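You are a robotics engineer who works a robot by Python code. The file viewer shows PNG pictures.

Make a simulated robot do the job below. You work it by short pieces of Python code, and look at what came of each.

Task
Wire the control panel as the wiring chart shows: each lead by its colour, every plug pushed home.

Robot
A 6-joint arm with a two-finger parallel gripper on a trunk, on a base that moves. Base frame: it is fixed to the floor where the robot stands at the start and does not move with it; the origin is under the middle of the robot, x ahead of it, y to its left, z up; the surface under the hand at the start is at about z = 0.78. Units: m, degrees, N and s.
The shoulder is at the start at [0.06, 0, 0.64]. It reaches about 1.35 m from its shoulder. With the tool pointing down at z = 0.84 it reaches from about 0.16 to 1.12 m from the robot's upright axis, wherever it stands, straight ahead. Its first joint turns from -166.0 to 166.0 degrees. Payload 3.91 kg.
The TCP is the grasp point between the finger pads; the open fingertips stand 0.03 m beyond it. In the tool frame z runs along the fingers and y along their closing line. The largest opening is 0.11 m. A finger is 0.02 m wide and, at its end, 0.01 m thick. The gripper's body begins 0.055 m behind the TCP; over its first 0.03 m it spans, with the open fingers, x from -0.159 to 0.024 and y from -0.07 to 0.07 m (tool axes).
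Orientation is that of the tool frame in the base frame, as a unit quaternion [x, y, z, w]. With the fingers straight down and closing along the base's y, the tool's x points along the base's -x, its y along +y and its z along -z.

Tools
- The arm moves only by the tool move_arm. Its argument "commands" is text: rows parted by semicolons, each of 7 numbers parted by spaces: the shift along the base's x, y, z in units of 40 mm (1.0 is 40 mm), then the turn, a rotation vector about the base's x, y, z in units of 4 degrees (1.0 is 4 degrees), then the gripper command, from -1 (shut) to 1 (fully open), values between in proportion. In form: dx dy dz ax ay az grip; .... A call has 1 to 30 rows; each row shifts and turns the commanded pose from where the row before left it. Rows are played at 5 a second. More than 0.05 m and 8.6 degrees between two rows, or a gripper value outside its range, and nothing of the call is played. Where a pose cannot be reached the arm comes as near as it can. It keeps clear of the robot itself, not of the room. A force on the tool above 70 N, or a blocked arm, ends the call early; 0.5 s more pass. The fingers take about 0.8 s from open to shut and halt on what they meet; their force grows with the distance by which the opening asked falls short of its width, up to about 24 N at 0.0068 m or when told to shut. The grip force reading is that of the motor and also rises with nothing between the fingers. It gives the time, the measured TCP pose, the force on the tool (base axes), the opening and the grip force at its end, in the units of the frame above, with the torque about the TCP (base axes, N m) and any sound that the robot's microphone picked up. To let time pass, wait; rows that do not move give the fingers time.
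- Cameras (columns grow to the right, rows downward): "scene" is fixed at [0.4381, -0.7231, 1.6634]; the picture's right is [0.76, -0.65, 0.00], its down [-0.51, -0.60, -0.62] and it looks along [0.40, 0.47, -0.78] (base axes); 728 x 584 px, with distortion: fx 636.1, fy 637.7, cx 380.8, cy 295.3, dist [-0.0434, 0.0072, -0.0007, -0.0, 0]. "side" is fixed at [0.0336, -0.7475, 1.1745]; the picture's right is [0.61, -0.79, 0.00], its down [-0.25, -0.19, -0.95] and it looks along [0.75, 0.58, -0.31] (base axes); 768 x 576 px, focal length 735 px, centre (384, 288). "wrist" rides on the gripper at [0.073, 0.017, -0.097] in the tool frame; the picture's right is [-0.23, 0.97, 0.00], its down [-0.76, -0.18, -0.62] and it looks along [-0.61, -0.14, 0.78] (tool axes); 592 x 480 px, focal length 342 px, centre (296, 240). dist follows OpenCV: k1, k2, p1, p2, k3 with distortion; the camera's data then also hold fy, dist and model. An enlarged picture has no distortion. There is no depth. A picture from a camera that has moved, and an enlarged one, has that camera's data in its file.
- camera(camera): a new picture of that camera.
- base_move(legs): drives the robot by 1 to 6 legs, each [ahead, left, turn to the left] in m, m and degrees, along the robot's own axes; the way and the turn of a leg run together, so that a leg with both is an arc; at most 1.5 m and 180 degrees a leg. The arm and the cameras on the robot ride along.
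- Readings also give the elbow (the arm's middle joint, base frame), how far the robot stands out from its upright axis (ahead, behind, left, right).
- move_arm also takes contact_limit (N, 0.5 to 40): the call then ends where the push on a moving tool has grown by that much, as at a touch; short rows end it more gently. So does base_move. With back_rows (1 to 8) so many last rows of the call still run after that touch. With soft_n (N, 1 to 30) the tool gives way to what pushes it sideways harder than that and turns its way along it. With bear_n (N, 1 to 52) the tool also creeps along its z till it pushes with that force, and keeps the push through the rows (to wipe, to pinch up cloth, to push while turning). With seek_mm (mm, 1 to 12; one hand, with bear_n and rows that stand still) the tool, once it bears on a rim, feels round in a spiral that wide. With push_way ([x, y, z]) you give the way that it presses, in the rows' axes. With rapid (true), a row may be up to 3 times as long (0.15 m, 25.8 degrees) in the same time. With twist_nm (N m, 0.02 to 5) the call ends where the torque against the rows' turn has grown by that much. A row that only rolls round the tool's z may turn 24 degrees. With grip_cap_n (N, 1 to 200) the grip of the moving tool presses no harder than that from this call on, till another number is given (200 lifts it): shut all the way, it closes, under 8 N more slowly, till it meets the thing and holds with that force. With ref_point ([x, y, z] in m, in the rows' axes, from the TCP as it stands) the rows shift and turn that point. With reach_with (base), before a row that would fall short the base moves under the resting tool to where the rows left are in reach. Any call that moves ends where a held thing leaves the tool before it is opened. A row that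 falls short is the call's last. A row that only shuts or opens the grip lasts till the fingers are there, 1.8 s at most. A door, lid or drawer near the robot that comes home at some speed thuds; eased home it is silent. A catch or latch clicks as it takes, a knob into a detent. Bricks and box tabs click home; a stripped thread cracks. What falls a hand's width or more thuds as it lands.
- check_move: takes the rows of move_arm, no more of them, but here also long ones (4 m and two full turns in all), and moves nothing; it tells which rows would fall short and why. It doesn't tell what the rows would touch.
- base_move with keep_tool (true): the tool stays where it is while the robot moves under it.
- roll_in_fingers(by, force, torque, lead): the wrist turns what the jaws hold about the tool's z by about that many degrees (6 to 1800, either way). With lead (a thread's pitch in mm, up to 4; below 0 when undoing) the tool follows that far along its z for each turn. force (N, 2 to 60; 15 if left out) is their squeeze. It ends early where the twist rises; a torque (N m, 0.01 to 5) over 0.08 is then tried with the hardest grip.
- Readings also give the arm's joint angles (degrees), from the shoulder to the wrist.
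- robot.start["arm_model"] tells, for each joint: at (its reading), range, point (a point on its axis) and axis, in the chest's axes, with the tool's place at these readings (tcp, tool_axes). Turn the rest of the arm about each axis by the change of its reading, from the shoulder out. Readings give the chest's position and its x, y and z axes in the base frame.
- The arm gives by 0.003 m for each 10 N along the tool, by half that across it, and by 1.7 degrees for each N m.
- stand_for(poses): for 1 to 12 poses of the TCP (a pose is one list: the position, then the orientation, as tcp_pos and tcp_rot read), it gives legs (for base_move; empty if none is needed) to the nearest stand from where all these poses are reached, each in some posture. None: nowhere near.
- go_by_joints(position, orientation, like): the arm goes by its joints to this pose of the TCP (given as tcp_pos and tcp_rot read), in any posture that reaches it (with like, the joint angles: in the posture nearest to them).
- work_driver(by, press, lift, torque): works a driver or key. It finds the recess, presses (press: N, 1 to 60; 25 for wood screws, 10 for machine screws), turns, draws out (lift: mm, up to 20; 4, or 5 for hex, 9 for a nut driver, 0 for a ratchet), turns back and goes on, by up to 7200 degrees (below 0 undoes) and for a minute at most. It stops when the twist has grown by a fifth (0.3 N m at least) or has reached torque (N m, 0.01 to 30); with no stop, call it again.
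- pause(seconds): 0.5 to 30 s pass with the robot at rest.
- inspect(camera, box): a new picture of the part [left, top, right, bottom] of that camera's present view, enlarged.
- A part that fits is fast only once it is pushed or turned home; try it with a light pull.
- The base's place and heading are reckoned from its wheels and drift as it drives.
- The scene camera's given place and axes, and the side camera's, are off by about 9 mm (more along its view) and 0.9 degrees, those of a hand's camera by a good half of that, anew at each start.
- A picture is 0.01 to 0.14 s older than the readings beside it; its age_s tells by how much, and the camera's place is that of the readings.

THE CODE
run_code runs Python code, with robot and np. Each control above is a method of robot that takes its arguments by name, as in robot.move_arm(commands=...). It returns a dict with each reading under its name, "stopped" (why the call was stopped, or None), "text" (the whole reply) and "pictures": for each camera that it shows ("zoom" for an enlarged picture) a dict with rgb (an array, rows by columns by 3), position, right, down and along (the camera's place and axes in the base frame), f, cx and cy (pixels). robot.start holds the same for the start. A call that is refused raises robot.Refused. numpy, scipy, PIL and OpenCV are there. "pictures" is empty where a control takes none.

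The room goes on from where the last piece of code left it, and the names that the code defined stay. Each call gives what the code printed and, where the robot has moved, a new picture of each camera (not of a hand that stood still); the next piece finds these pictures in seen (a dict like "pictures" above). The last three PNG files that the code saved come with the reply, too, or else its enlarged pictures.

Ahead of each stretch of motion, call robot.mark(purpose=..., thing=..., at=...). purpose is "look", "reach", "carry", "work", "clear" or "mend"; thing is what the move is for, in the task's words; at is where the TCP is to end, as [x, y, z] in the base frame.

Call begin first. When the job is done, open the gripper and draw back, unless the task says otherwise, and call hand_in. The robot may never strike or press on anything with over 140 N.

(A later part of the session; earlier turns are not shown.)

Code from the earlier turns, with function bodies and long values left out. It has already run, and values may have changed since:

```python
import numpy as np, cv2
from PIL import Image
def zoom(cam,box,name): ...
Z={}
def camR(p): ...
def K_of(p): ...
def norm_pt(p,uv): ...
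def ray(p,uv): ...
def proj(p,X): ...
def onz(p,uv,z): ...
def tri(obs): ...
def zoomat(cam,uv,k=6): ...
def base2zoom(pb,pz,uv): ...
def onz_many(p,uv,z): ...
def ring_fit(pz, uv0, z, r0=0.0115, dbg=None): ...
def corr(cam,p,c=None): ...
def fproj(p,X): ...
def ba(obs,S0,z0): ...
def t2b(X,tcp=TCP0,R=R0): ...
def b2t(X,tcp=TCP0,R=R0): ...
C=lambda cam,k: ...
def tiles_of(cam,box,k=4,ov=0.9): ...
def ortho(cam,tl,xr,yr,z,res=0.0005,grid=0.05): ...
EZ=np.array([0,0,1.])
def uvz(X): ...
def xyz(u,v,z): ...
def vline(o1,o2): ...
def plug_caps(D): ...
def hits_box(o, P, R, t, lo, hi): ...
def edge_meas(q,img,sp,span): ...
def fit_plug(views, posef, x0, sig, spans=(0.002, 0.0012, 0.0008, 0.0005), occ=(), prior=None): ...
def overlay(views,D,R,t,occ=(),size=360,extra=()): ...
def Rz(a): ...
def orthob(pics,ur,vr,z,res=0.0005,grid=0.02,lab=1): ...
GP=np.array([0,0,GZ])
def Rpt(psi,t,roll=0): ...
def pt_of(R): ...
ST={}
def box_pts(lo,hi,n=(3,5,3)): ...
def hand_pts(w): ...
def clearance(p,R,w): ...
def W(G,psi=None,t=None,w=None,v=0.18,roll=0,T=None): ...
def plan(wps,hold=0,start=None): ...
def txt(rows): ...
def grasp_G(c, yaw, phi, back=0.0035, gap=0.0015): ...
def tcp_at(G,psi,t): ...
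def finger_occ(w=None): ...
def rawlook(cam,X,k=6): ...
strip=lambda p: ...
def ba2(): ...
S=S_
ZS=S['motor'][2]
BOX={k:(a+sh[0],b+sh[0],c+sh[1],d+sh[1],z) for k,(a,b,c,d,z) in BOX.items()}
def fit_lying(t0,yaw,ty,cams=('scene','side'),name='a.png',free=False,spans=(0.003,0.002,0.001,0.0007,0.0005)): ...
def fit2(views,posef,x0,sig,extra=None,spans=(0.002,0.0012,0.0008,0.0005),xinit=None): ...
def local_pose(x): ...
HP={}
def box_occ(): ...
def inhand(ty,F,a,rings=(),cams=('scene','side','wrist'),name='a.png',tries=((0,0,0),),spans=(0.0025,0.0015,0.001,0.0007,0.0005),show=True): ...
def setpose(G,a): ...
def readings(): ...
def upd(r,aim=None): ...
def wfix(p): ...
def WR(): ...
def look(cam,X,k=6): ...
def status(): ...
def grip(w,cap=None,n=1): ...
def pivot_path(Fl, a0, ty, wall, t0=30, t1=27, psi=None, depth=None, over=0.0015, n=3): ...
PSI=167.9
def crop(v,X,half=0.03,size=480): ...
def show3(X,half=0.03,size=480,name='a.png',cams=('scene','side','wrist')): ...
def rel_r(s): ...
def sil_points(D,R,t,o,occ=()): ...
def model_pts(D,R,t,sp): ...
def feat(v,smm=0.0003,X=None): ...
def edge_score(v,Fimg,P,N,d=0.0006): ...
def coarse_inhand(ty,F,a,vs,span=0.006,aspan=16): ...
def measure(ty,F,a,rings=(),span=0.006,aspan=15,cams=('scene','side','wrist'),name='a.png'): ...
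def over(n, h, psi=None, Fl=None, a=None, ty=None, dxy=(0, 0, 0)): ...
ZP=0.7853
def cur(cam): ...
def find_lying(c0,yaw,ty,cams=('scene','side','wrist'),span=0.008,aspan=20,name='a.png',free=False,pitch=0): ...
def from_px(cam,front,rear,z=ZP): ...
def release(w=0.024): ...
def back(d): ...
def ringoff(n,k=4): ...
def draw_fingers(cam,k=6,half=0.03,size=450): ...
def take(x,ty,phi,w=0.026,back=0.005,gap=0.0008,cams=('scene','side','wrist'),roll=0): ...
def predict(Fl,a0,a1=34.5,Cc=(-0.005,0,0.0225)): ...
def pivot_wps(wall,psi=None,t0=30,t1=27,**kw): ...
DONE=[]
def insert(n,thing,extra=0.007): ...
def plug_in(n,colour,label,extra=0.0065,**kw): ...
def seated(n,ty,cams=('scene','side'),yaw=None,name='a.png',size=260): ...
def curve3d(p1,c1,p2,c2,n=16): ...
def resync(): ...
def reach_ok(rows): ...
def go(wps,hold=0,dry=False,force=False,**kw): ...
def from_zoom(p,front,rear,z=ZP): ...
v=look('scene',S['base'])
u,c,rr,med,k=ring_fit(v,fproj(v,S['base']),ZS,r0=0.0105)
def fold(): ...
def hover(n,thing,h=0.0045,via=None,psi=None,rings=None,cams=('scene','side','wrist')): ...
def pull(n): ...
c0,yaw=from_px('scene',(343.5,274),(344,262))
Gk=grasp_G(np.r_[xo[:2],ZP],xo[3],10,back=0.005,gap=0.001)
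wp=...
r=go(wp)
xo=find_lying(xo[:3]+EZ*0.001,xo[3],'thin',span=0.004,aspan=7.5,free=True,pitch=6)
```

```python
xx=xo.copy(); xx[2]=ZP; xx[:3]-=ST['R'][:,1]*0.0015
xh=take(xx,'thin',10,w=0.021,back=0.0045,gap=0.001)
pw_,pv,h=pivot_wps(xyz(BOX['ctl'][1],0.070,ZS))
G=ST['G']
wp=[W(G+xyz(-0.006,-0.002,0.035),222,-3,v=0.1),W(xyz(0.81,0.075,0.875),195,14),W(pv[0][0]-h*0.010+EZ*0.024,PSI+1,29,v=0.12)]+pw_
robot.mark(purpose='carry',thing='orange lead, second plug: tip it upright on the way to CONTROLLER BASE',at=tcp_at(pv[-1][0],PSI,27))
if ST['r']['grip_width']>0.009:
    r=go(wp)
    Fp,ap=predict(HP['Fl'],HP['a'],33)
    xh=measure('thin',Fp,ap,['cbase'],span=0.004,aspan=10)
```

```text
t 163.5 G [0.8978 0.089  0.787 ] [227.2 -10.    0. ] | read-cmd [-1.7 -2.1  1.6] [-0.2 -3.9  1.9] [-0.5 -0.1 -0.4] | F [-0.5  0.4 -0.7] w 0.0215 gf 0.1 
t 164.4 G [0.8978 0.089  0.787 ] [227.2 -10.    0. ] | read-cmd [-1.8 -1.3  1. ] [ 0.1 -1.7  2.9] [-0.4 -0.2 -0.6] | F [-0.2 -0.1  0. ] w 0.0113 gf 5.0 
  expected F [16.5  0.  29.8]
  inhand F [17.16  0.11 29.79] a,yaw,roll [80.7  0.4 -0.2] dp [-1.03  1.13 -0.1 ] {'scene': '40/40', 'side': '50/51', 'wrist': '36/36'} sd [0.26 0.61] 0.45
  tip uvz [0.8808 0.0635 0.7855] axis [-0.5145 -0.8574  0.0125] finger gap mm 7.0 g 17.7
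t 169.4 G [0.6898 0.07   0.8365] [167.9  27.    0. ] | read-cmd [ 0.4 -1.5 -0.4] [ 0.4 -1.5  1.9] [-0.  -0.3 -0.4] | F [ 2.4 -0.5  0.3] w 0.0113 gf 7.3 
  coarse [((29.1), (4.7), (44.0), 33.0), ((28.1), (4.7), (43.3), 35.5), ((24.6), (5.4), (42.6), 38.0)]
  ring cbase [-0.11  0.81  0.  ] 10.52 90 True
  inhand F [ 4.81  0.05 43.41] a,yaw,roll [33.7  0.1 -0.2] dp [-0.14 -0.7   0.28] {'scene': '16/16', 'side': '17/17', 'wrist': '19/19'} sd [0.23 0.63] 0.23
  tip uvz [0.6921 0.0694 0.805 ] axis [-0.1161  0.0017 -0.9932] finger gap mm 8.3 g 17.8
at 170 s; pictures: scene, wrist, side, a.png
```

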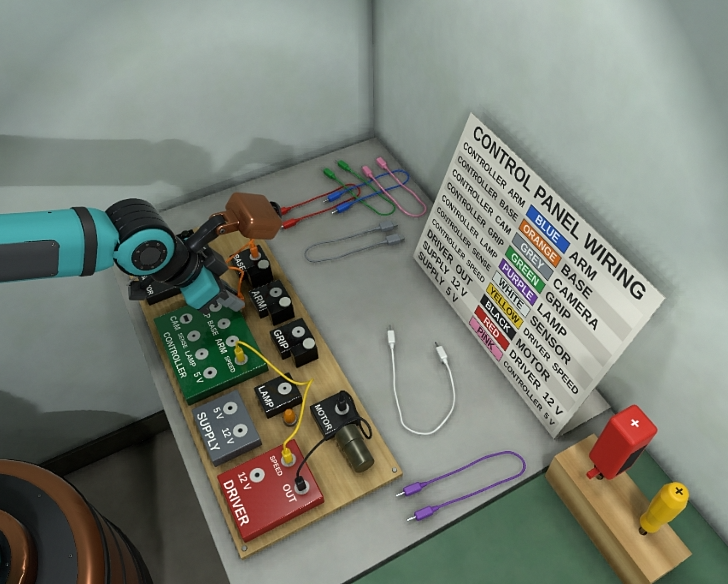

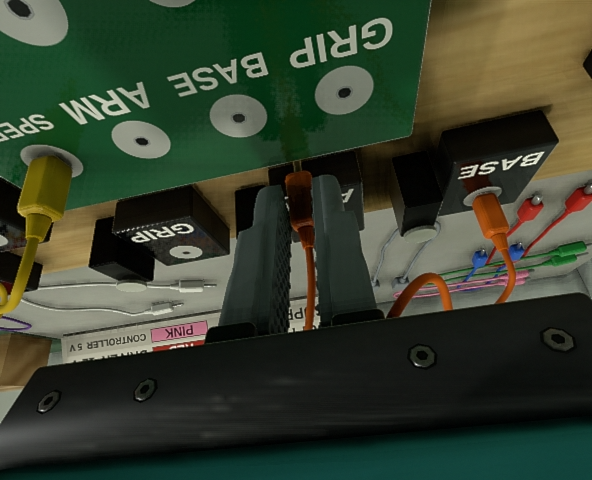

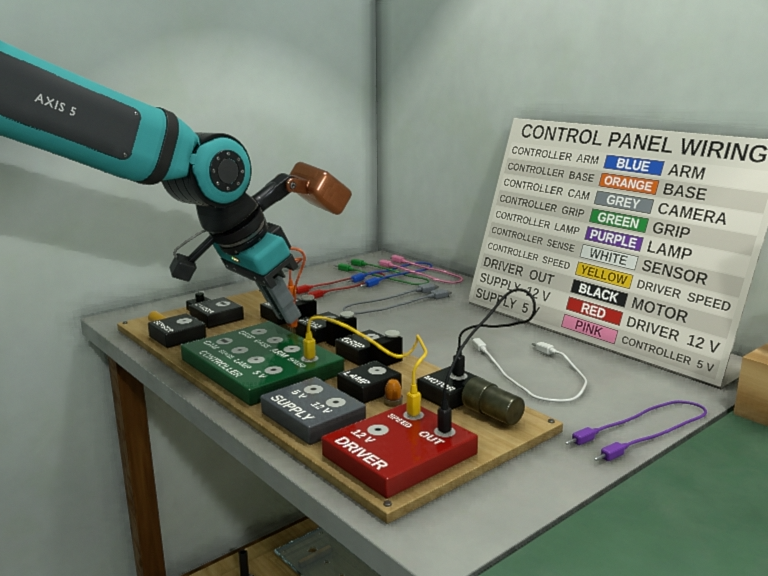

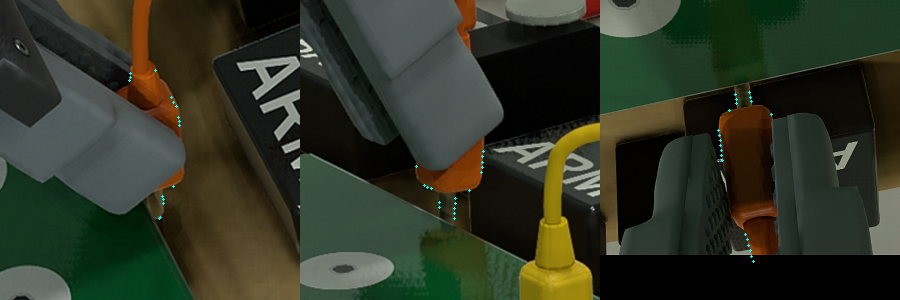

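```python
r=plug_in('cbase','orange','CONTROLLER BASE')
Z['x3']=zoom('scene',[270,145,430,270],'c.png')
```

```text
t 171.7 G [0.6508 0.054  0.8488] [167.9  34.4   0. ] | read-cmd [-0.6 -0.7  0.9] [-0.7 -1.5  2. ] [-0.  -0.1 -0.2] | F [-0.2  0.2  0.4] w 0.011 gf 24.0 
  ring cbase [ 0.28 -0.08  0.  ] 10.54 86 True
  inhand F [ 4.92  0.09 43.58] a,yaw,roll [33.3  0.2 -1. ] dp [-0.07  0.03 -0.13] {'scene': '20/22', 'side': '27/31', 'wrist': '28/29'} sd [0.26 0.62] 0.19
  tip uvz [0.6573 0.0542 0.8174] axis [ 0.0193  0.0028 -0.9998] finger gap mm 8.6 g 18.1
tip-socket [0.19 0.12 4.18] F moved [0.1 0.  0.2]
t 174.3 G [0.6506 0.0539 0.8248] [167.9  34.4   0. ] | read-cmd [-0.7 -0.8  7.4] [-1.2 -1.   7.5] [ 0.2  0.5 -0.2] | F [ 1.4  1.  14.2] w 0.011 gf 24.1 
    heard: snap
t 175.6 G [0.6506 0.0539 0.8329] [167.9  34.4   0. ] | read-cmd [-0.7 -0.9 -1.2] [-0.2 -2.  -1. ] [ 0.  -0.3 -0.2] | F [ 1.7  1.4 -3.9] w 0.011 gf 23.9 
HOLDS cbase
at 176 s; pictures: scene, wrist, side, a.png, b.png, c.png
```

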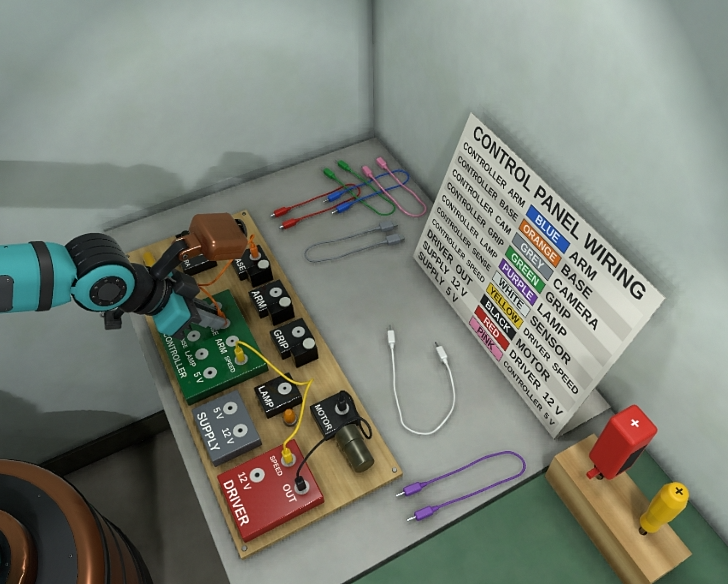

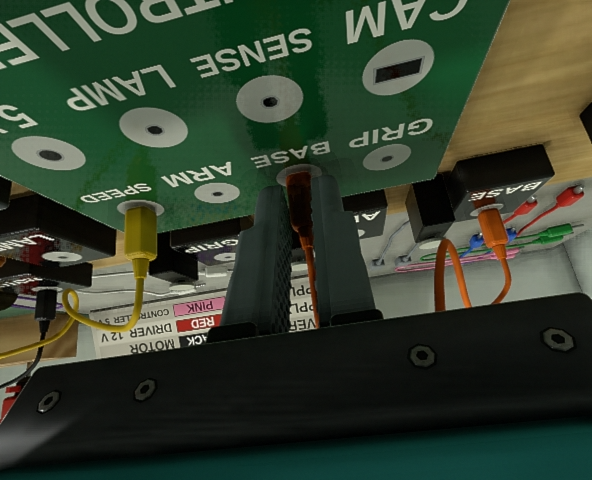

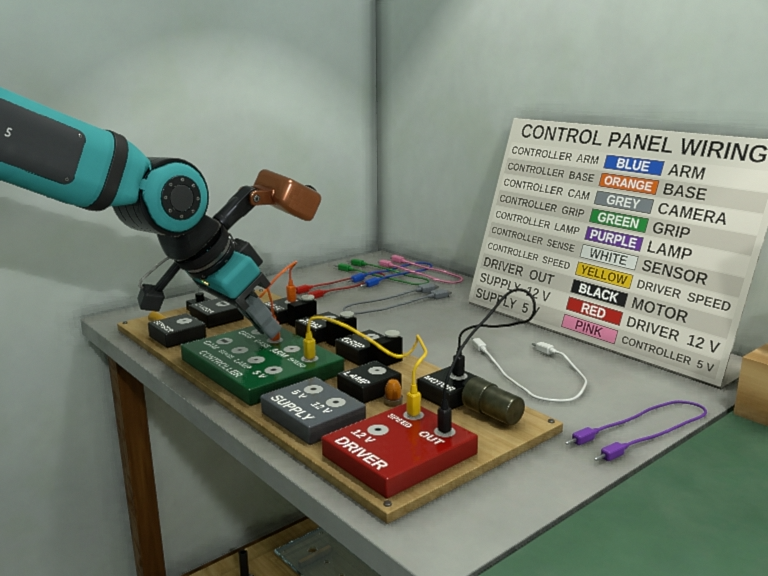

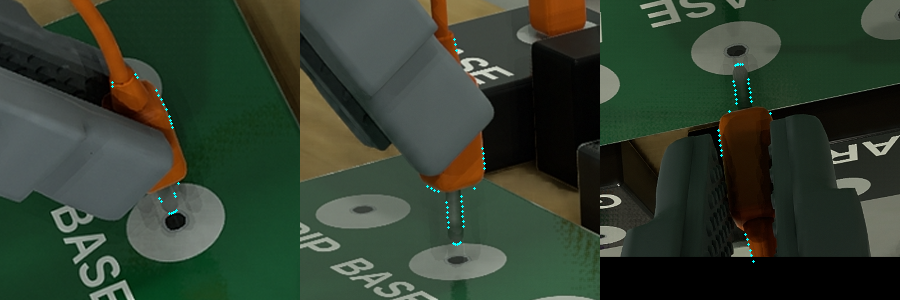

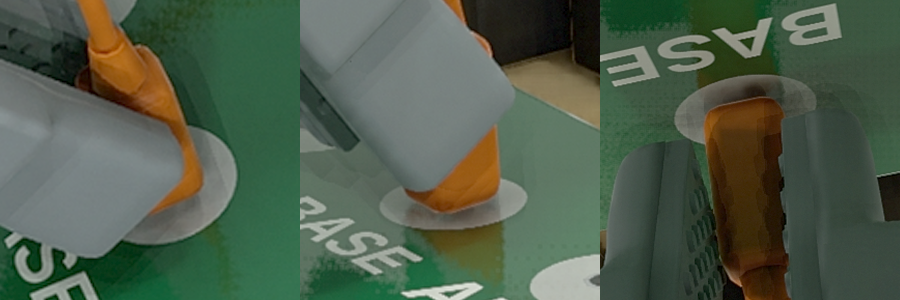

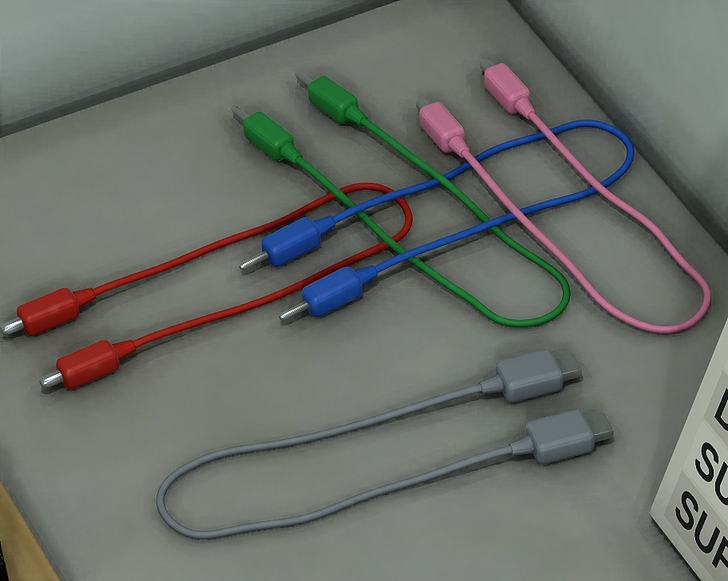

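```python
p=C('scene','x3'); LY={}
for k,fr,re,ty in [('Pn',(428,107),(456,146),'thick'),('Pf',(494,70),(521,108),'thick'),('Gn',(252,118),(285,153),'thin'),('Gf',(316,83),(352,116),'thin'),('B1',(266,253),(317,228),'thin'),('B2',(308,302),(358,277),'thin'),('R1',(22,321),(75,301),'thick'),('R2',(62,374),(114,354),'thick')]:
    c0,yaw=from_zoom(p,fr,re); print(k,end=' '); LY[k]=find_lying(c0,yaw,ty,('scene','side'),span=0.004,aspan=10,name='a.png' if k=='Pn' else None)
x=LY['Pn']
for roll in (0,-8,8):
    Gk=grasp_G(x[:3],x[3],10,back=0.004,gap=0.002); R=Rpt(x[3],-10,roll); print(roll,uvz(R[:,2]),clearance(Gk-R@GP,R,0.024))
```

```text
Pn plug uvz [1.0575 0.3062 0.7855] yaw,pitch,roll [80.2  0.  -0. ] {'scene': '47/48', 'side': '41/49'}
Pf plug uvz [1.0969 0.317  0.7852] yaw,pitch,roll [79.8 -0.  -0. ] {'scene': '48/48', 'side': '43/48'}
Gn plug uvz [0.9844 0.34   0.7853] yaw,pitch,roll [90.8  0.   0. ] {'scene': '58/58', 'side': '58/60'}
Gf plug uvz [1.022  0.3482 0.7854] yaw,pitch,roll [93.  0. -0.] {'scene': '60/60', 'side': '53/60'}
B1 plug uvz [0.9621 0.2705 0.7854] yaw,pitch,roll [177.1   0.   -0. ] {'scene': '65/67', 'side': '57/65'}
B2 plug uvz [0.964  0.2332 0.7855] yaw,pitch,roll [176.1   0.   -0. ] {'scene': '64/67', 'side': '59/65'}
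R1 plug uvz [0.8508 0.2812 0.7853] yaw,pitch,roll [171.4  -0.    0. ] {'scene': '65/65', 'side': '52/54'}
R2 plug uvz [0.8543 0.2434 0.7853] yaw,pitch,roll [171.2  -0.    0. ] {'scene': '62/66', 'side': '38/43'}
0 [-0.0075  0.1735 -0.9848] {'finger': (0.0022, 'table'), 'body': (0.0133, 'back'), 'copper': (0.0279, 'back'), 'cam': (0.0462, 'left'), 'wrist': (0.0036, 'back')}
-8 [ 0.1294  0.1794 -0.9752] {'finger': (-0.0008, 'table'), 'body': (0.0248, 'back'), 'copper': (0.0359, 'back'), 'cam': (0.0471, 'left'), 'wrist': (0.0359, 'back')}
8 [-0.1444  0.1676 -0.9752] {'finger': (-0.0008, 'table'), 'body': (-0.0039, 'back'), 'copper': (0.0117, 'back'), 'cam': (0.0268, 'back'), 'wrist': (-0.0271, 'back')}
at 176 s; pictures: a.png
```

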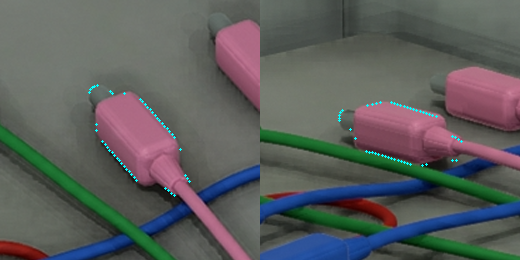

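```python
x=LY['Pn']; Gk=grasp_G(x[:3],x[3],10,back=0.003,gap=0.004)
wp=[W(back(0.04),v=0.08),W(xyz(0.665,0.085,0.985),155,27,0.026),W(xyz(0.86,0.21,0.98),115,8,roll=-3),W(xyz(1.02,0.29,0.875),85,-8,roll=-7),W(Gk+xyz(-0.004,-0.003,0.032),x[3],-10,0.024,roll=-7,v=0.1)]
robot.mark(purpose='clear',thing='orange plug in CONTROLLER BASE',at=tcp_at(back(0.04),*ST['a'][:2]))
release()
robot.mark(purpose='reach',thing='pink lead, which lies on top of blue and green',at=tcp_at(Gk,x[3],-10))
r=go(wp)
xw=find_lying(x[:3],x[3],'thick',('wrist',),span=0.004,aspan=5)
```

```text
t 176.5 G [0.6506 0.0539 0.8319] [167.9  34.4   0. ] | read-cmd [-1.4 -1.5  1.7] [-1.1 -1.3  1.2] [ 0.1 -0.3 -0.3] | F [-0.3 -0.4 -0.5] w 0.024 gf 0.1 
t 182.0 G [1.0537 0.3002 0.8221] [ 80.2 -10.   -7. ] | read-cmd [ 0.1 -0.5  0.2] [ 0.5 -1.   0.9] [-0.2 -0.3 -0.3] | F [-0.2 -0.4 -0.1] w 0.024 gf 0.1 
plug uvz [1.0589 0.3041 0.7855] yaw,pitch,roll [78.5  0.   0. ] {'wrist': '64/71'}
at 182 s; pictures: scene, wrist, side, a.png
```

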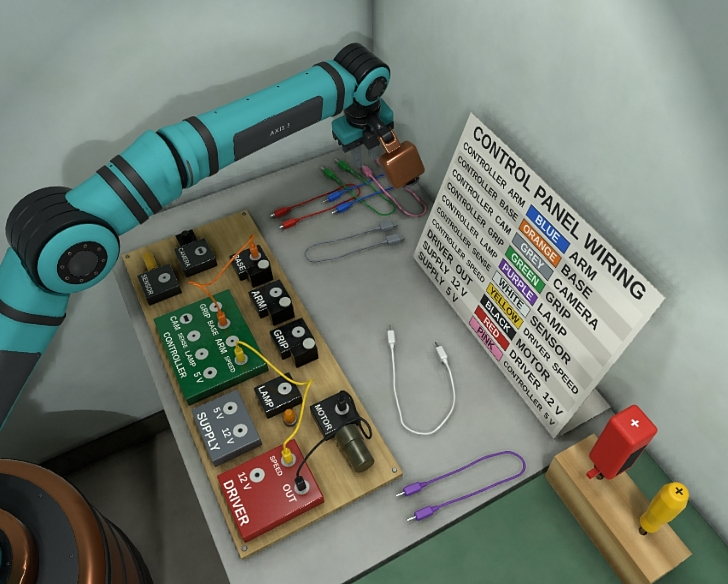

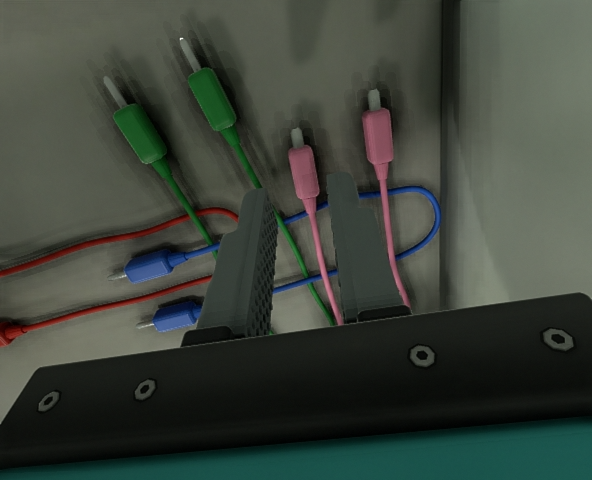

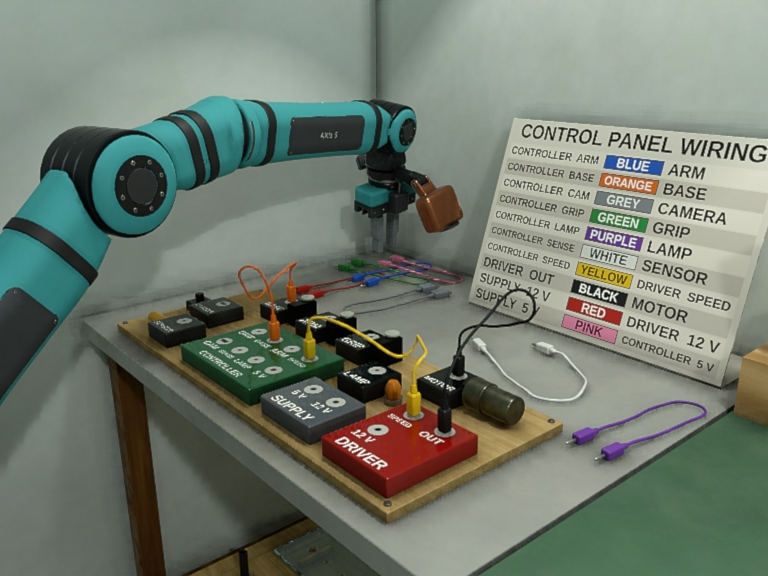

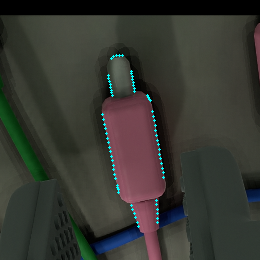

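```python
c=(x[:3]+xw[:3])/2; Gk=grasp_G(c,79.5,10,back=0.003,gap=0.004)
r=go([W(Gk,79.5,-10,0.023,roll=-7,v=0.05)]); grip(0,12)
Ge=xyz(1.0,0.25,1.2)
wp=[W(Gk+xyz(-0.003,-0.008,0.06),82,-8,roll=-12,v=0.1),W(xyz(1.04,0.26,0.97),105,12,roll=-25,v=0.13),W(xyz(1.03,0.265,1.10),135,30,roll=-22,v=0.13),W(Ge,160,45,roll=-5,v=0.12)]
robot.mark(purpose='carry',thing='pink lead, off the blue and green ones',at=tcp_at(Ge,160,45))
if ST['r']['grip_width']>0.009: r=go(wp)
```

```text
t 183.3 G [1.0583 0.3022 0.7901] [ 79.5 -10.   -7. ] | read-cmd [ 0.5 -0.7  2.8] [ 0.2 -1.3  2.5] [ 0.  -0.3 -0.2] | F [-0.4 -0.4  1.3] w 0.0229 gf 0.1 
t 184.6 G [1.0583 0.3022 0.7901] [ 79.5 -10.   -7. ] | read-cmd [0.5 0.1 1.6] [-0.6 -0.6  3.1] [-0.4 -0.  -0.3] | F [-0.  -0.   0.7] w 0.0112 gf 10.4 
t 189.8 G [1.   0.25 1.2 ] [160.  45.  -5.] | read-cmd [0.6 0.4 1. ] [ 0.1 -0.1  1.4] [ 0.2  0.  -0.4] | F [ 0.1  0.2 -0.3] w 0.0112 gf 10.2
at 190 s; pictures: scene, wrist, side
```

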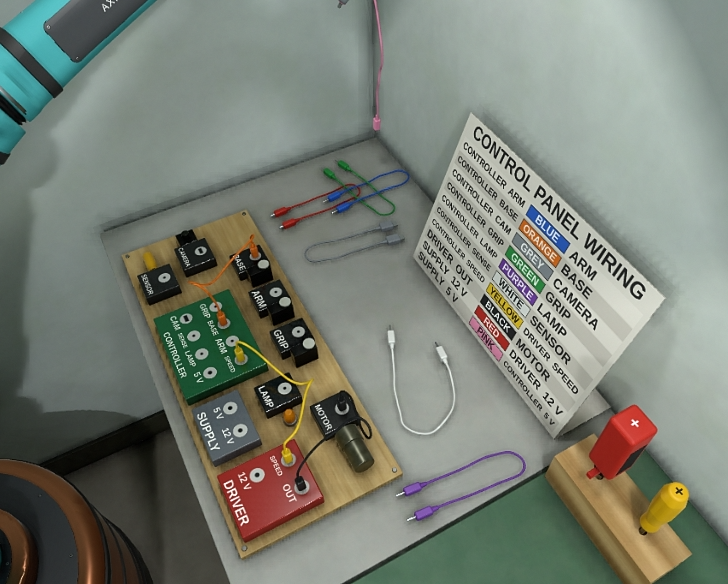

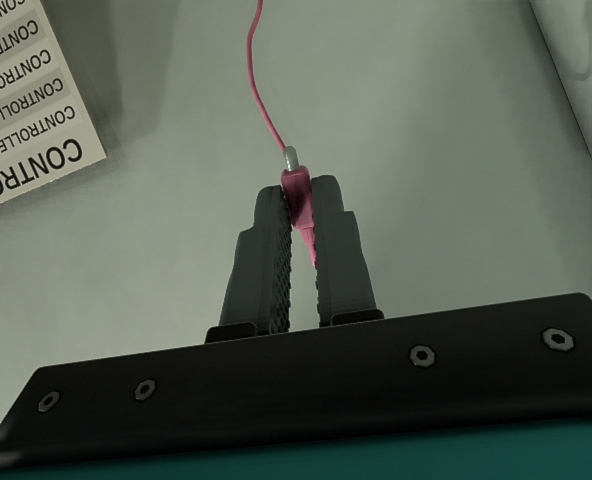

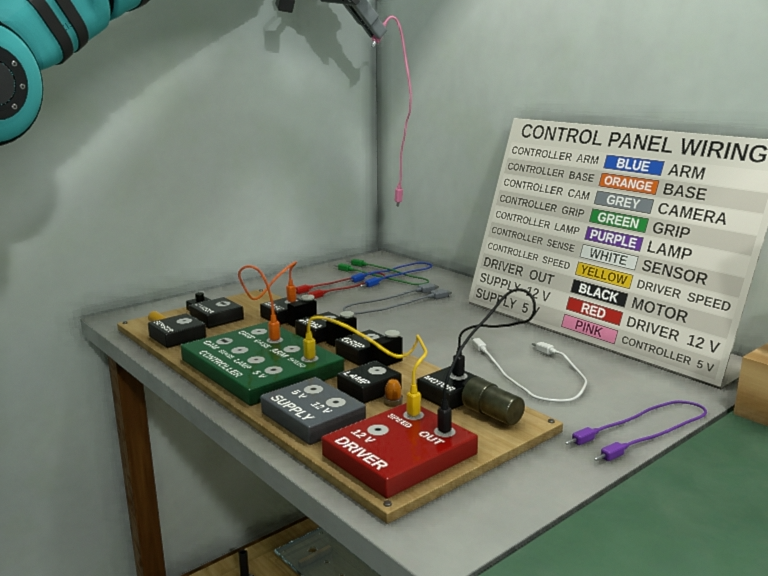

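```python
X,e=tri([(cur('scene'),(376,130)),(cur('side'),(398.5,206))]); print(uvz(X),e,uvz(X-ST['G']))
Ge=grasp_G(xyz(0.842,0.018,ZP),PSI,6,back=0.003,gap=0.0045)
wp=[W(xyz(0.86,0.10,1.14),166,38,v=0.14),W(xyz(0.835,0.075,1.09),PSI,34,v=0.08),W(xyz(0.90,0.07,1.03),PSI,28,v=0.1),W(xyz(0.925,0.05,0.95),PSI,22,v=0.1),W(xyz(0.875,0.025,0.85),PSI,6,v=0.1),W(Ge,PSI,-6,v=0.07)]
robot.mark(purpose='carry',thing='pink lead, aside till its turn',at=tcp_at(Ge,PSI,-6))
pl=plan(wp); print(pl['cl'])
r=go(wp)
Z['b1']=zoom('side',[340,250,520,385],'b.png')
```

```text
[1.0693 0.2847 0.8997] [0.001534355442311376, 0.0015343554423117307] [ 0.0693  0.0347 -0.3003]
{'finger': (0.0045, 'table'), 'body': (0.072, 'sv2'), 'copper': (0.0351, 'chart'), 'cam': (0.0851, 'sv2'), 'wrist': (0.0936, 'left')}
t 199.0 G [0.845  0.018  0.7898] [167.9  -6.    0. ] | read-cmd [ 0.1 -1.1  2.5] [ 0.9 -2.1  2.5] [-0.3 -0.2 -0.4] | F [-0.3  0.1  1.4] w 0.0112 gf 10.2
at 199 s; pictures: scene, wrist, side, b.png
```

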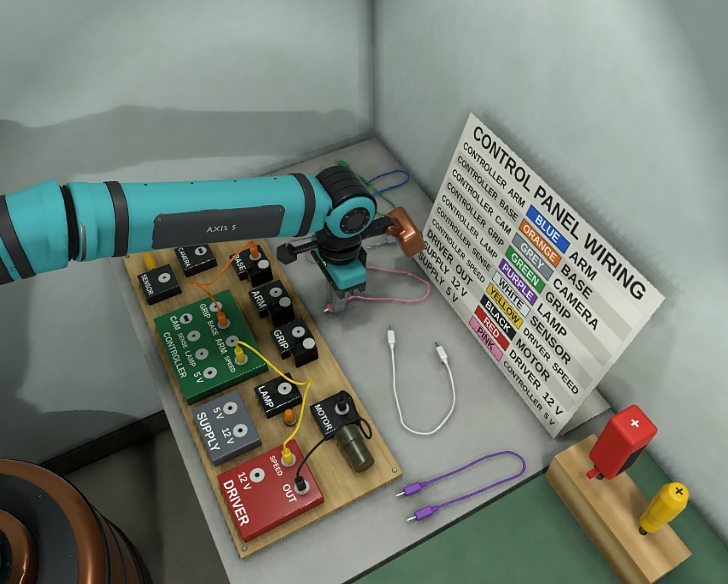

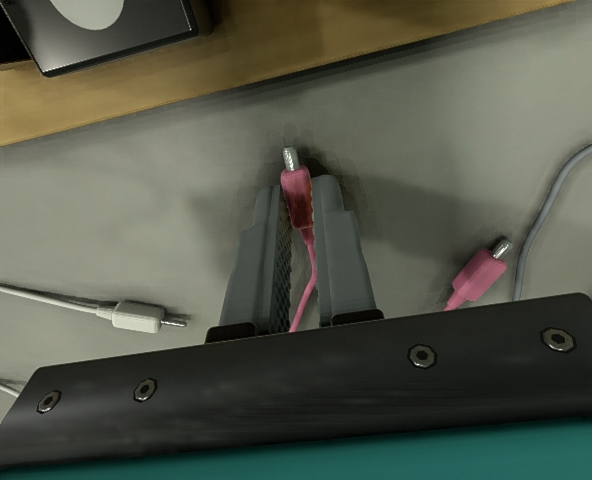

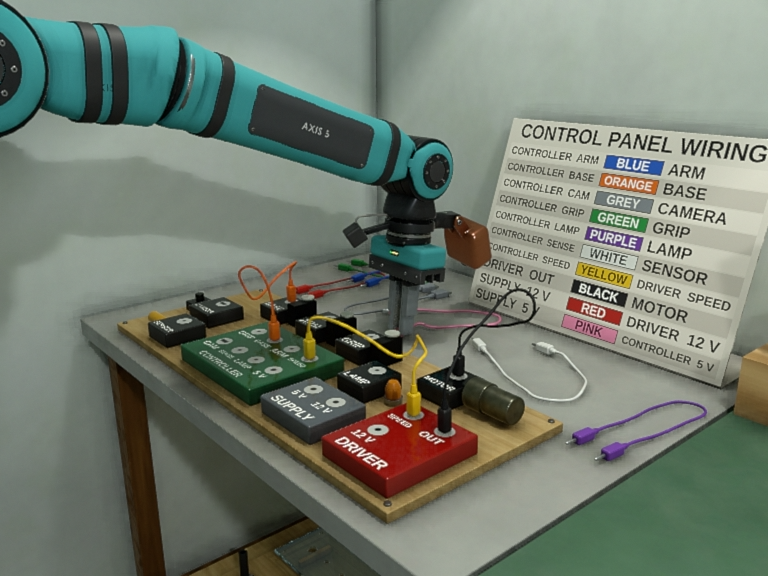

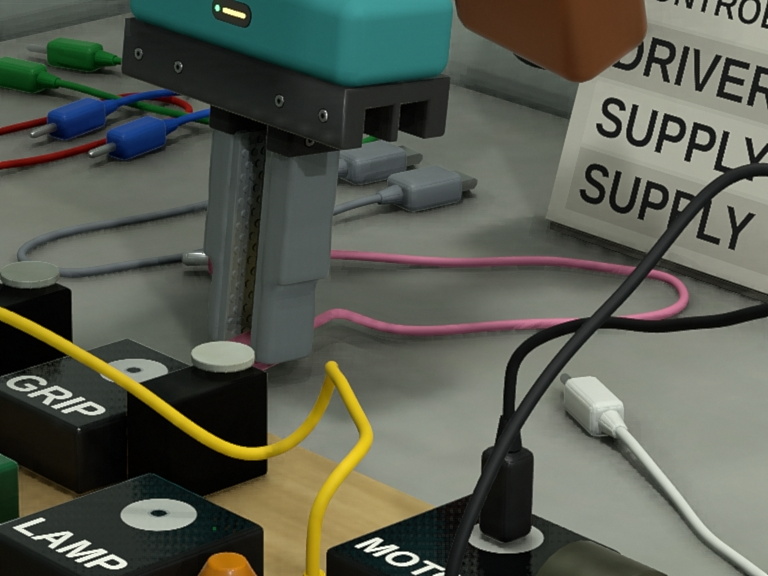

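```python
robot.mark(purpose='clear',thing='pink lead',at=tcp_at(back(0.04),*ST['a'][:2]))
grip(0.021)
x=LY['B2']; Gk=grasp_G(x[:3],x[3],0,back=0.005,gap=0.002); G=ST['G']
robot.mark(purpose='reach',thing='blue lead, first plug',at=tcp_at(Gk,x[3],0))
wp=[W(G+xyz(0,0.003,0.035),PSI,-4,v=0.08),W(xyz(0.885,0.13,0.85),171,2,0.022),W(Gk+xyz(-0.003,0,0.03),x[3],0,0.022,v=0.12)]
print(plan(wp)['cl']); r=go(wp)
xw=find_lying(x[:3],x[3],'thin',('wrist',),span=0.004,aspan=5)
v=look('wrist',x[:3],2.2); Image.fromarray(orthob([v],(0.92,1.02),(0.18,0.30),0.783,0.0002,grid=0.01)).save('b.png')
```

```text
t 199.6 G [0.845  0.018  0.7898] [167.9  -6.    0. ] | read-cmd [ 0.8 -1.3  1.5] [-0.4 -2.3  2.1] [-0.3 -0.3 -0.5] | F [0.2 0.3 0.6] w 0.0217 gf 0.0 
{'finger': (0.0118, 'table'), 'body': (0.0763, 'sv2'), 'copper': (0.0154, 'back'), 'cam': (0.0919, 'sv2'), 'wrist': (0.0979, 'back')}
t 202.9 G [0.966  0.2339 0.8165] [176.1   0.    0. ] | read-cmd [-0.5 -0.9  2.1] [ 0.9 -1.   2.5] [-0.2  0.1 -0.3] | F [-0.2  0.5  0.1] w 0.0217 gf 0.0 
plug uvz [0.9651 0.2308 0.7855] yaw,pitch,roll [172.9   0.   -0. ] {'wrist': '66/70'}
at 203 s; pictures: scene, wrist, side, a.png, b.png
```

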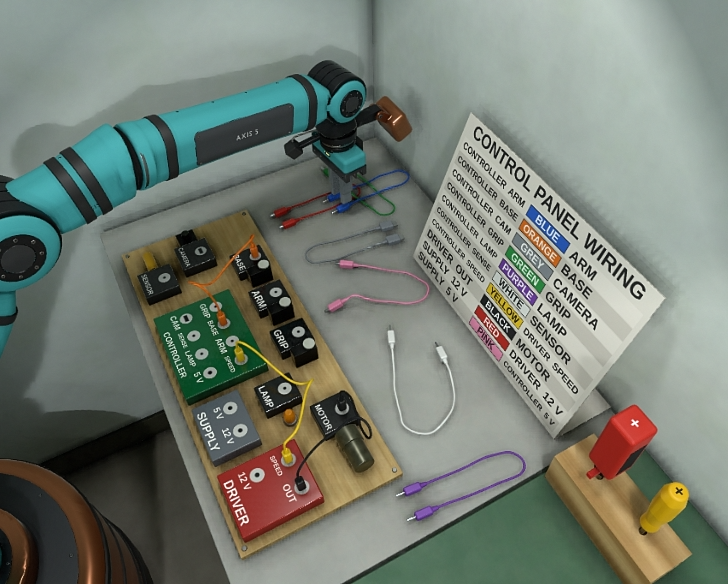

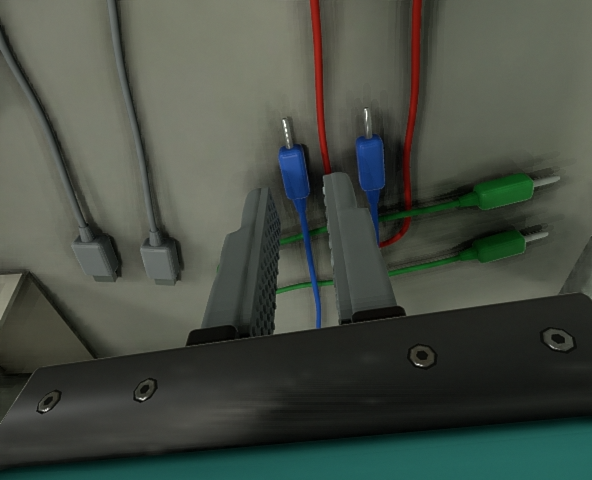

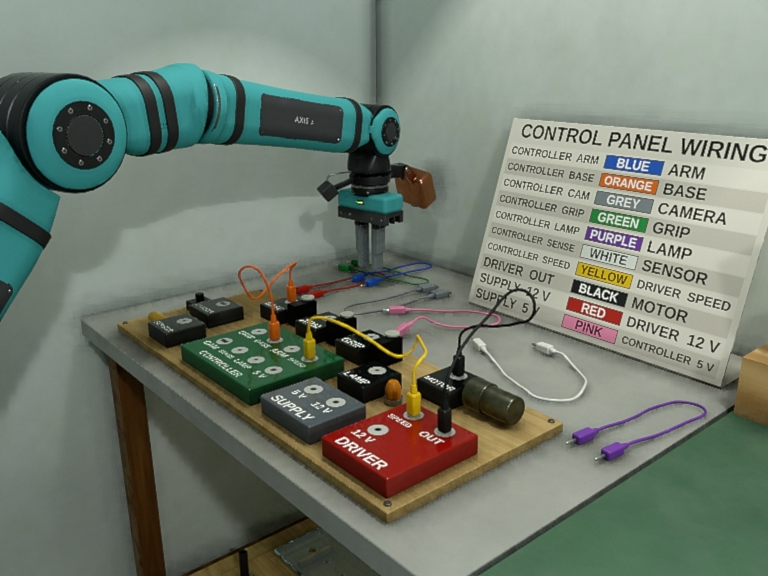

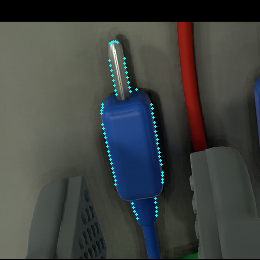

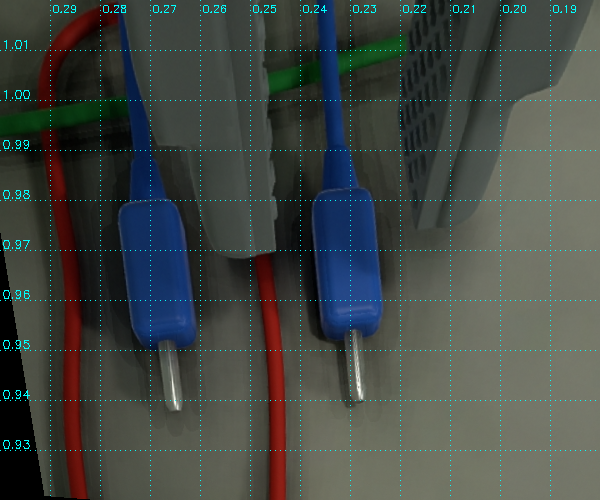

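```python
xx=xw.copy(); xx[:3]=(xw[:3]*2+x[:3])/3; xx[3]=174.5
xh=take(xx,'thin',0,w=0.020,back=0.005,gap=0.003)
G=ST['G']; Ge=xyz(1.03,0.27,1.04)
wp=[W(G+xyz(0.0,0.002,0.05),174,6,v=0.1),W(xyz(1.0,0.255,0.94),170,28,v=0.11),W(Ge,168,45,v=0.1)]
robot.mark(purpose='carry',thing='blue lead, out of the green one',at=tcp_at(Ge,168,45))
print(plan(wp)['cl'])
if ST['r']['grip_width']>0.009: r=go(wp)
Z['b1']=zoom('side',[310,170,470,310],'b.png'); Z['b2']=zoom('scene',[290,110,440,240],'c.png')
```

```text
t 204.5 G [0.9697 0.2322 0.7875] [174.5   0.    0. ] | read-cmd [ 0.5 -0.4  1.3] [ 0.1 -1.2  2. ] [ 0.1 -0.1 -0.3] | F [-0.   0.6  1.2] w 0.0206 gf 0.1 
t 206.2 G [0.9697 0.2322 0.7875] [174.5   0.    0. ] | read-cmd [-1.3 -0.3  2.8] [-0.6 -0.7  2.2] [ 0.1 -0.3 -0.4] | F [0.1 0.1 0.3] w 0.0114 gf 9.2 
  expected F [17.5  0.  27.2]
  inhand F [17.27  0.22 26.89] a,yaw,roll [88.2  0.   0.7] dp [-0.42  1.65 -0.25] {'scene': '31/36', 'side': '45/45', 'wrist': '46/47'} sd [0.25 0.6 ] 0.33
  tip uvz [0.9388 0.2305 0.7851] axis [-0.9925 -0.1178 -0.0316] finger gap mm 7.2 g 17.3
{'finger': (0.0098, 'table'), 'body': (0.0872, 'left'), 'copper': (0.0131, 'back'), 'cam': (0.1197, 'left'), 'wrist': (0.0779, 'left')}
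t 209.7 G [1.03 0.27 1.04] [168.  45.   0.] | read-cmd [-0.8 -1.1 -0.3] [-0.5 -0.7  0.9] [ 0.4 -0.3 -0.3] | F [ 0.4 -0.3  0.3] w 0.0114 gf 8.6
at 210 s; pictures: scene, wrist, side, a.png, b.png, c.png
```

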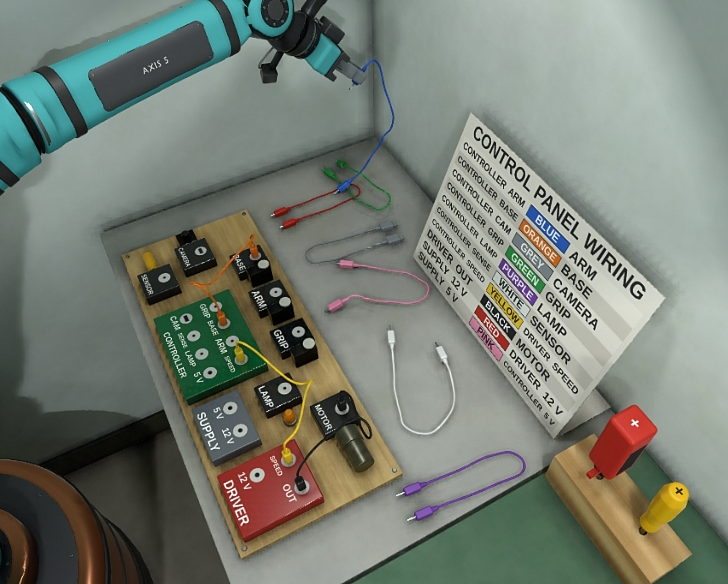

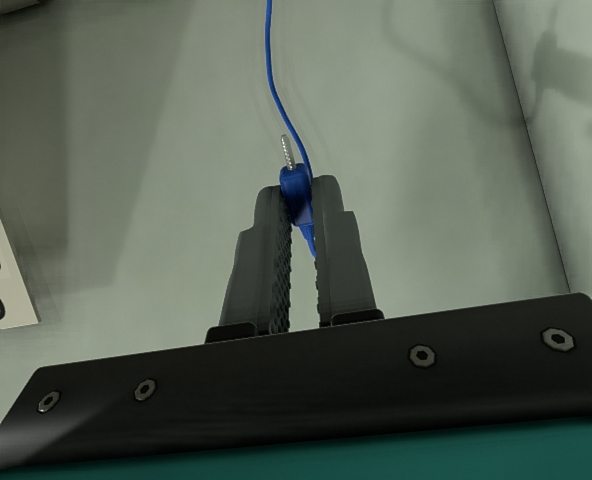

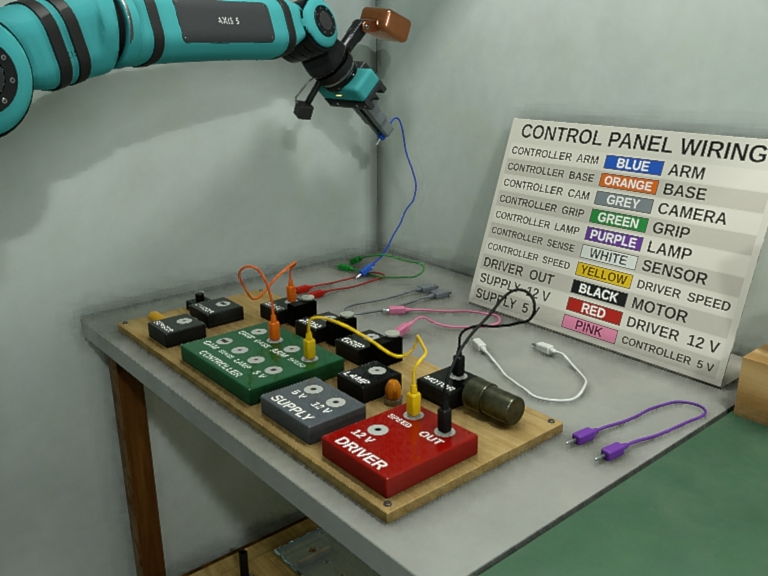

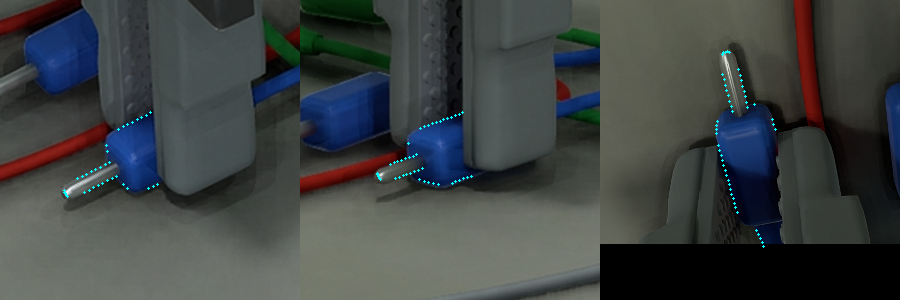

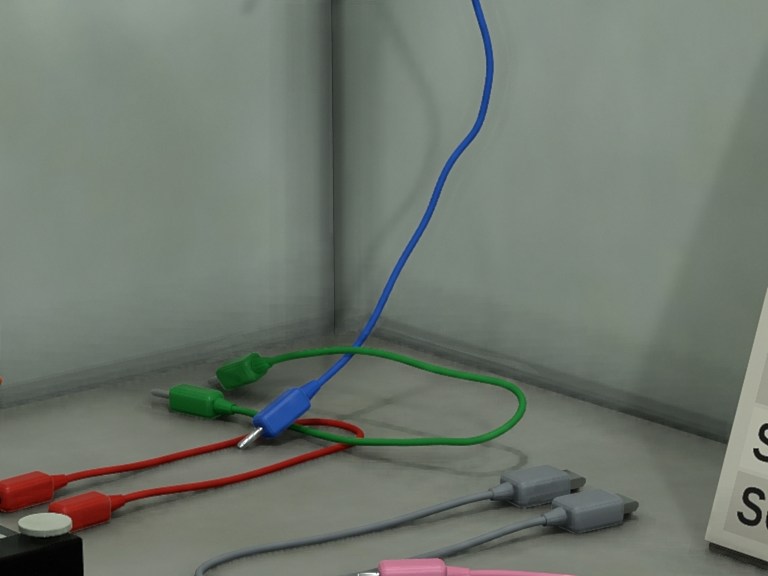

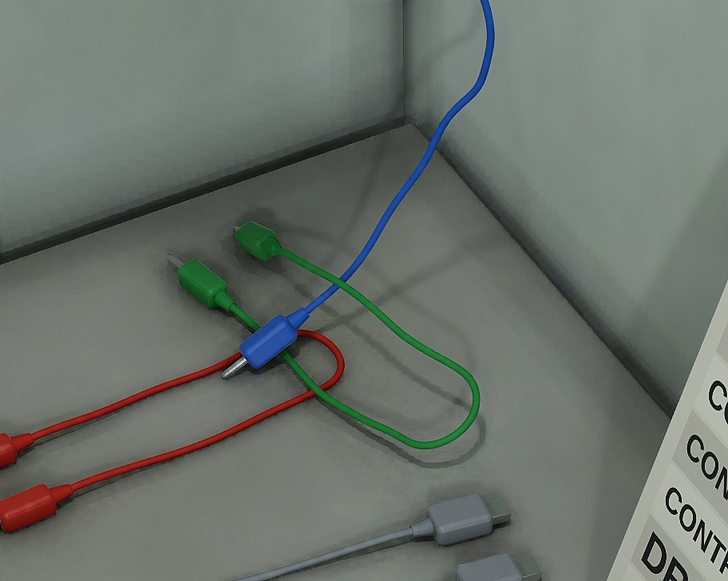

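```python
Ge=xyz(1.02,0.27,1.17)
robot.mark(purpose='carry',thing='blue lead, out of the green one',at=tcp_at(Ge,168,50))
r=go([W(Ge,168,50,v=0.06)])
Z['b1']=zoom('side',[310,170,470,310],'b.png'); Z['b2']=zoom('scene',[290,110,440,240],'c.png')
```

```text
t 213.4 G [1.02 0.27 1.17] [168.  50.   0.] | read-cmd [ 0.3 -0.1  2.5] [ 0.6 -1.6  1.8] [ 0.4 -0.3 -0.3] | F [ 0.2 -0.1  0.4] w 0.0114 gf 9.0
at 214 s; pictures: scene, wrist, side, b.png, c.png
```

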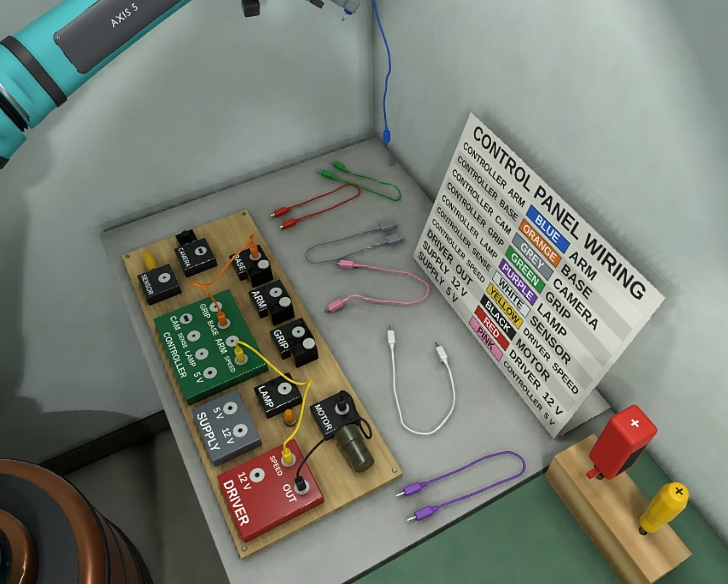

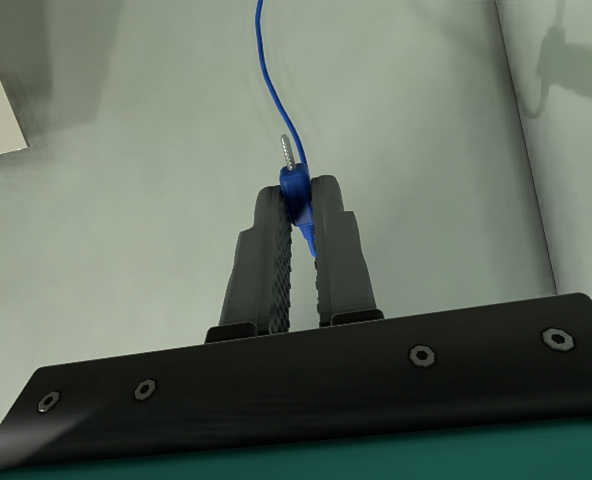

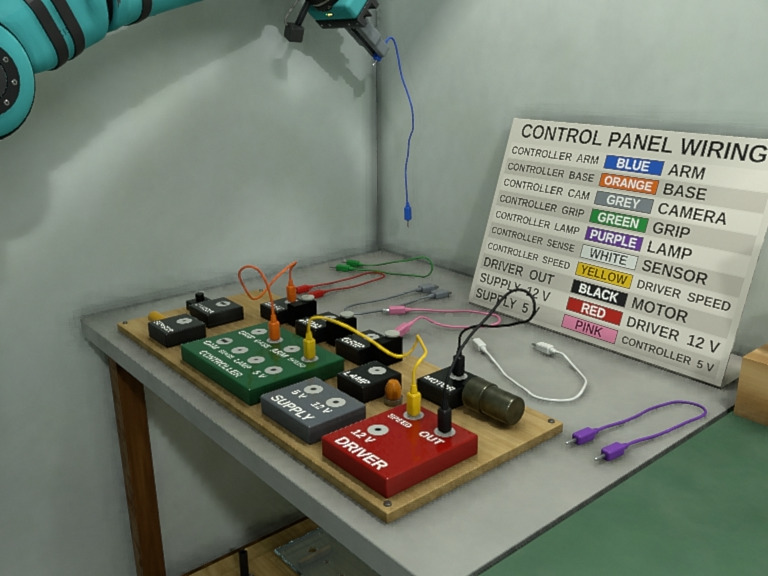

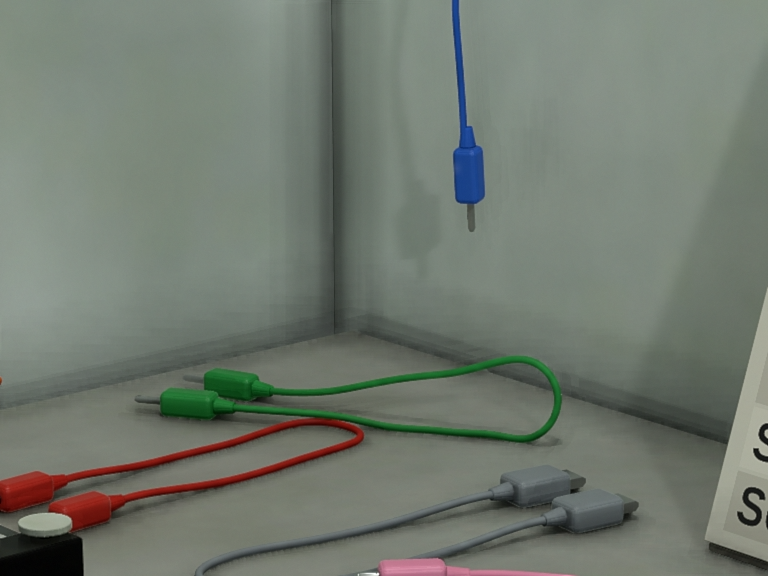

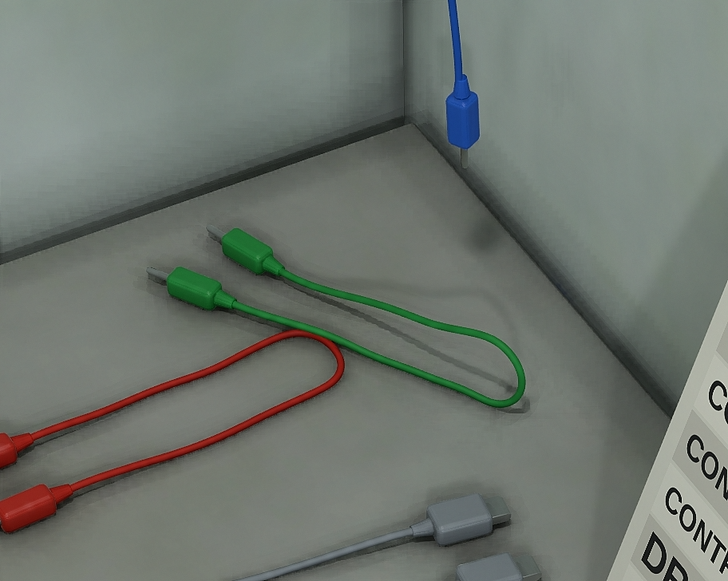

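```python
Z['b1']=zoom('scene',[170,220,330,400],'a.png'); Z['b2']=zoom('side',[220,250,440,415],'b.png')
X,e=tri([(cur('scene'),(387.5,146)),(cur('side'),(408,227))]); print(uvz(X),e,uvz(X-ST['G']))
```

```text
[1.0912 0.2805 0.8568] [7.862132372574655e-05, 7.862132372557795e-05] [ 0.0712  0.0105 -0.3132]
at 216 s; pictures: a.png, b.png
```

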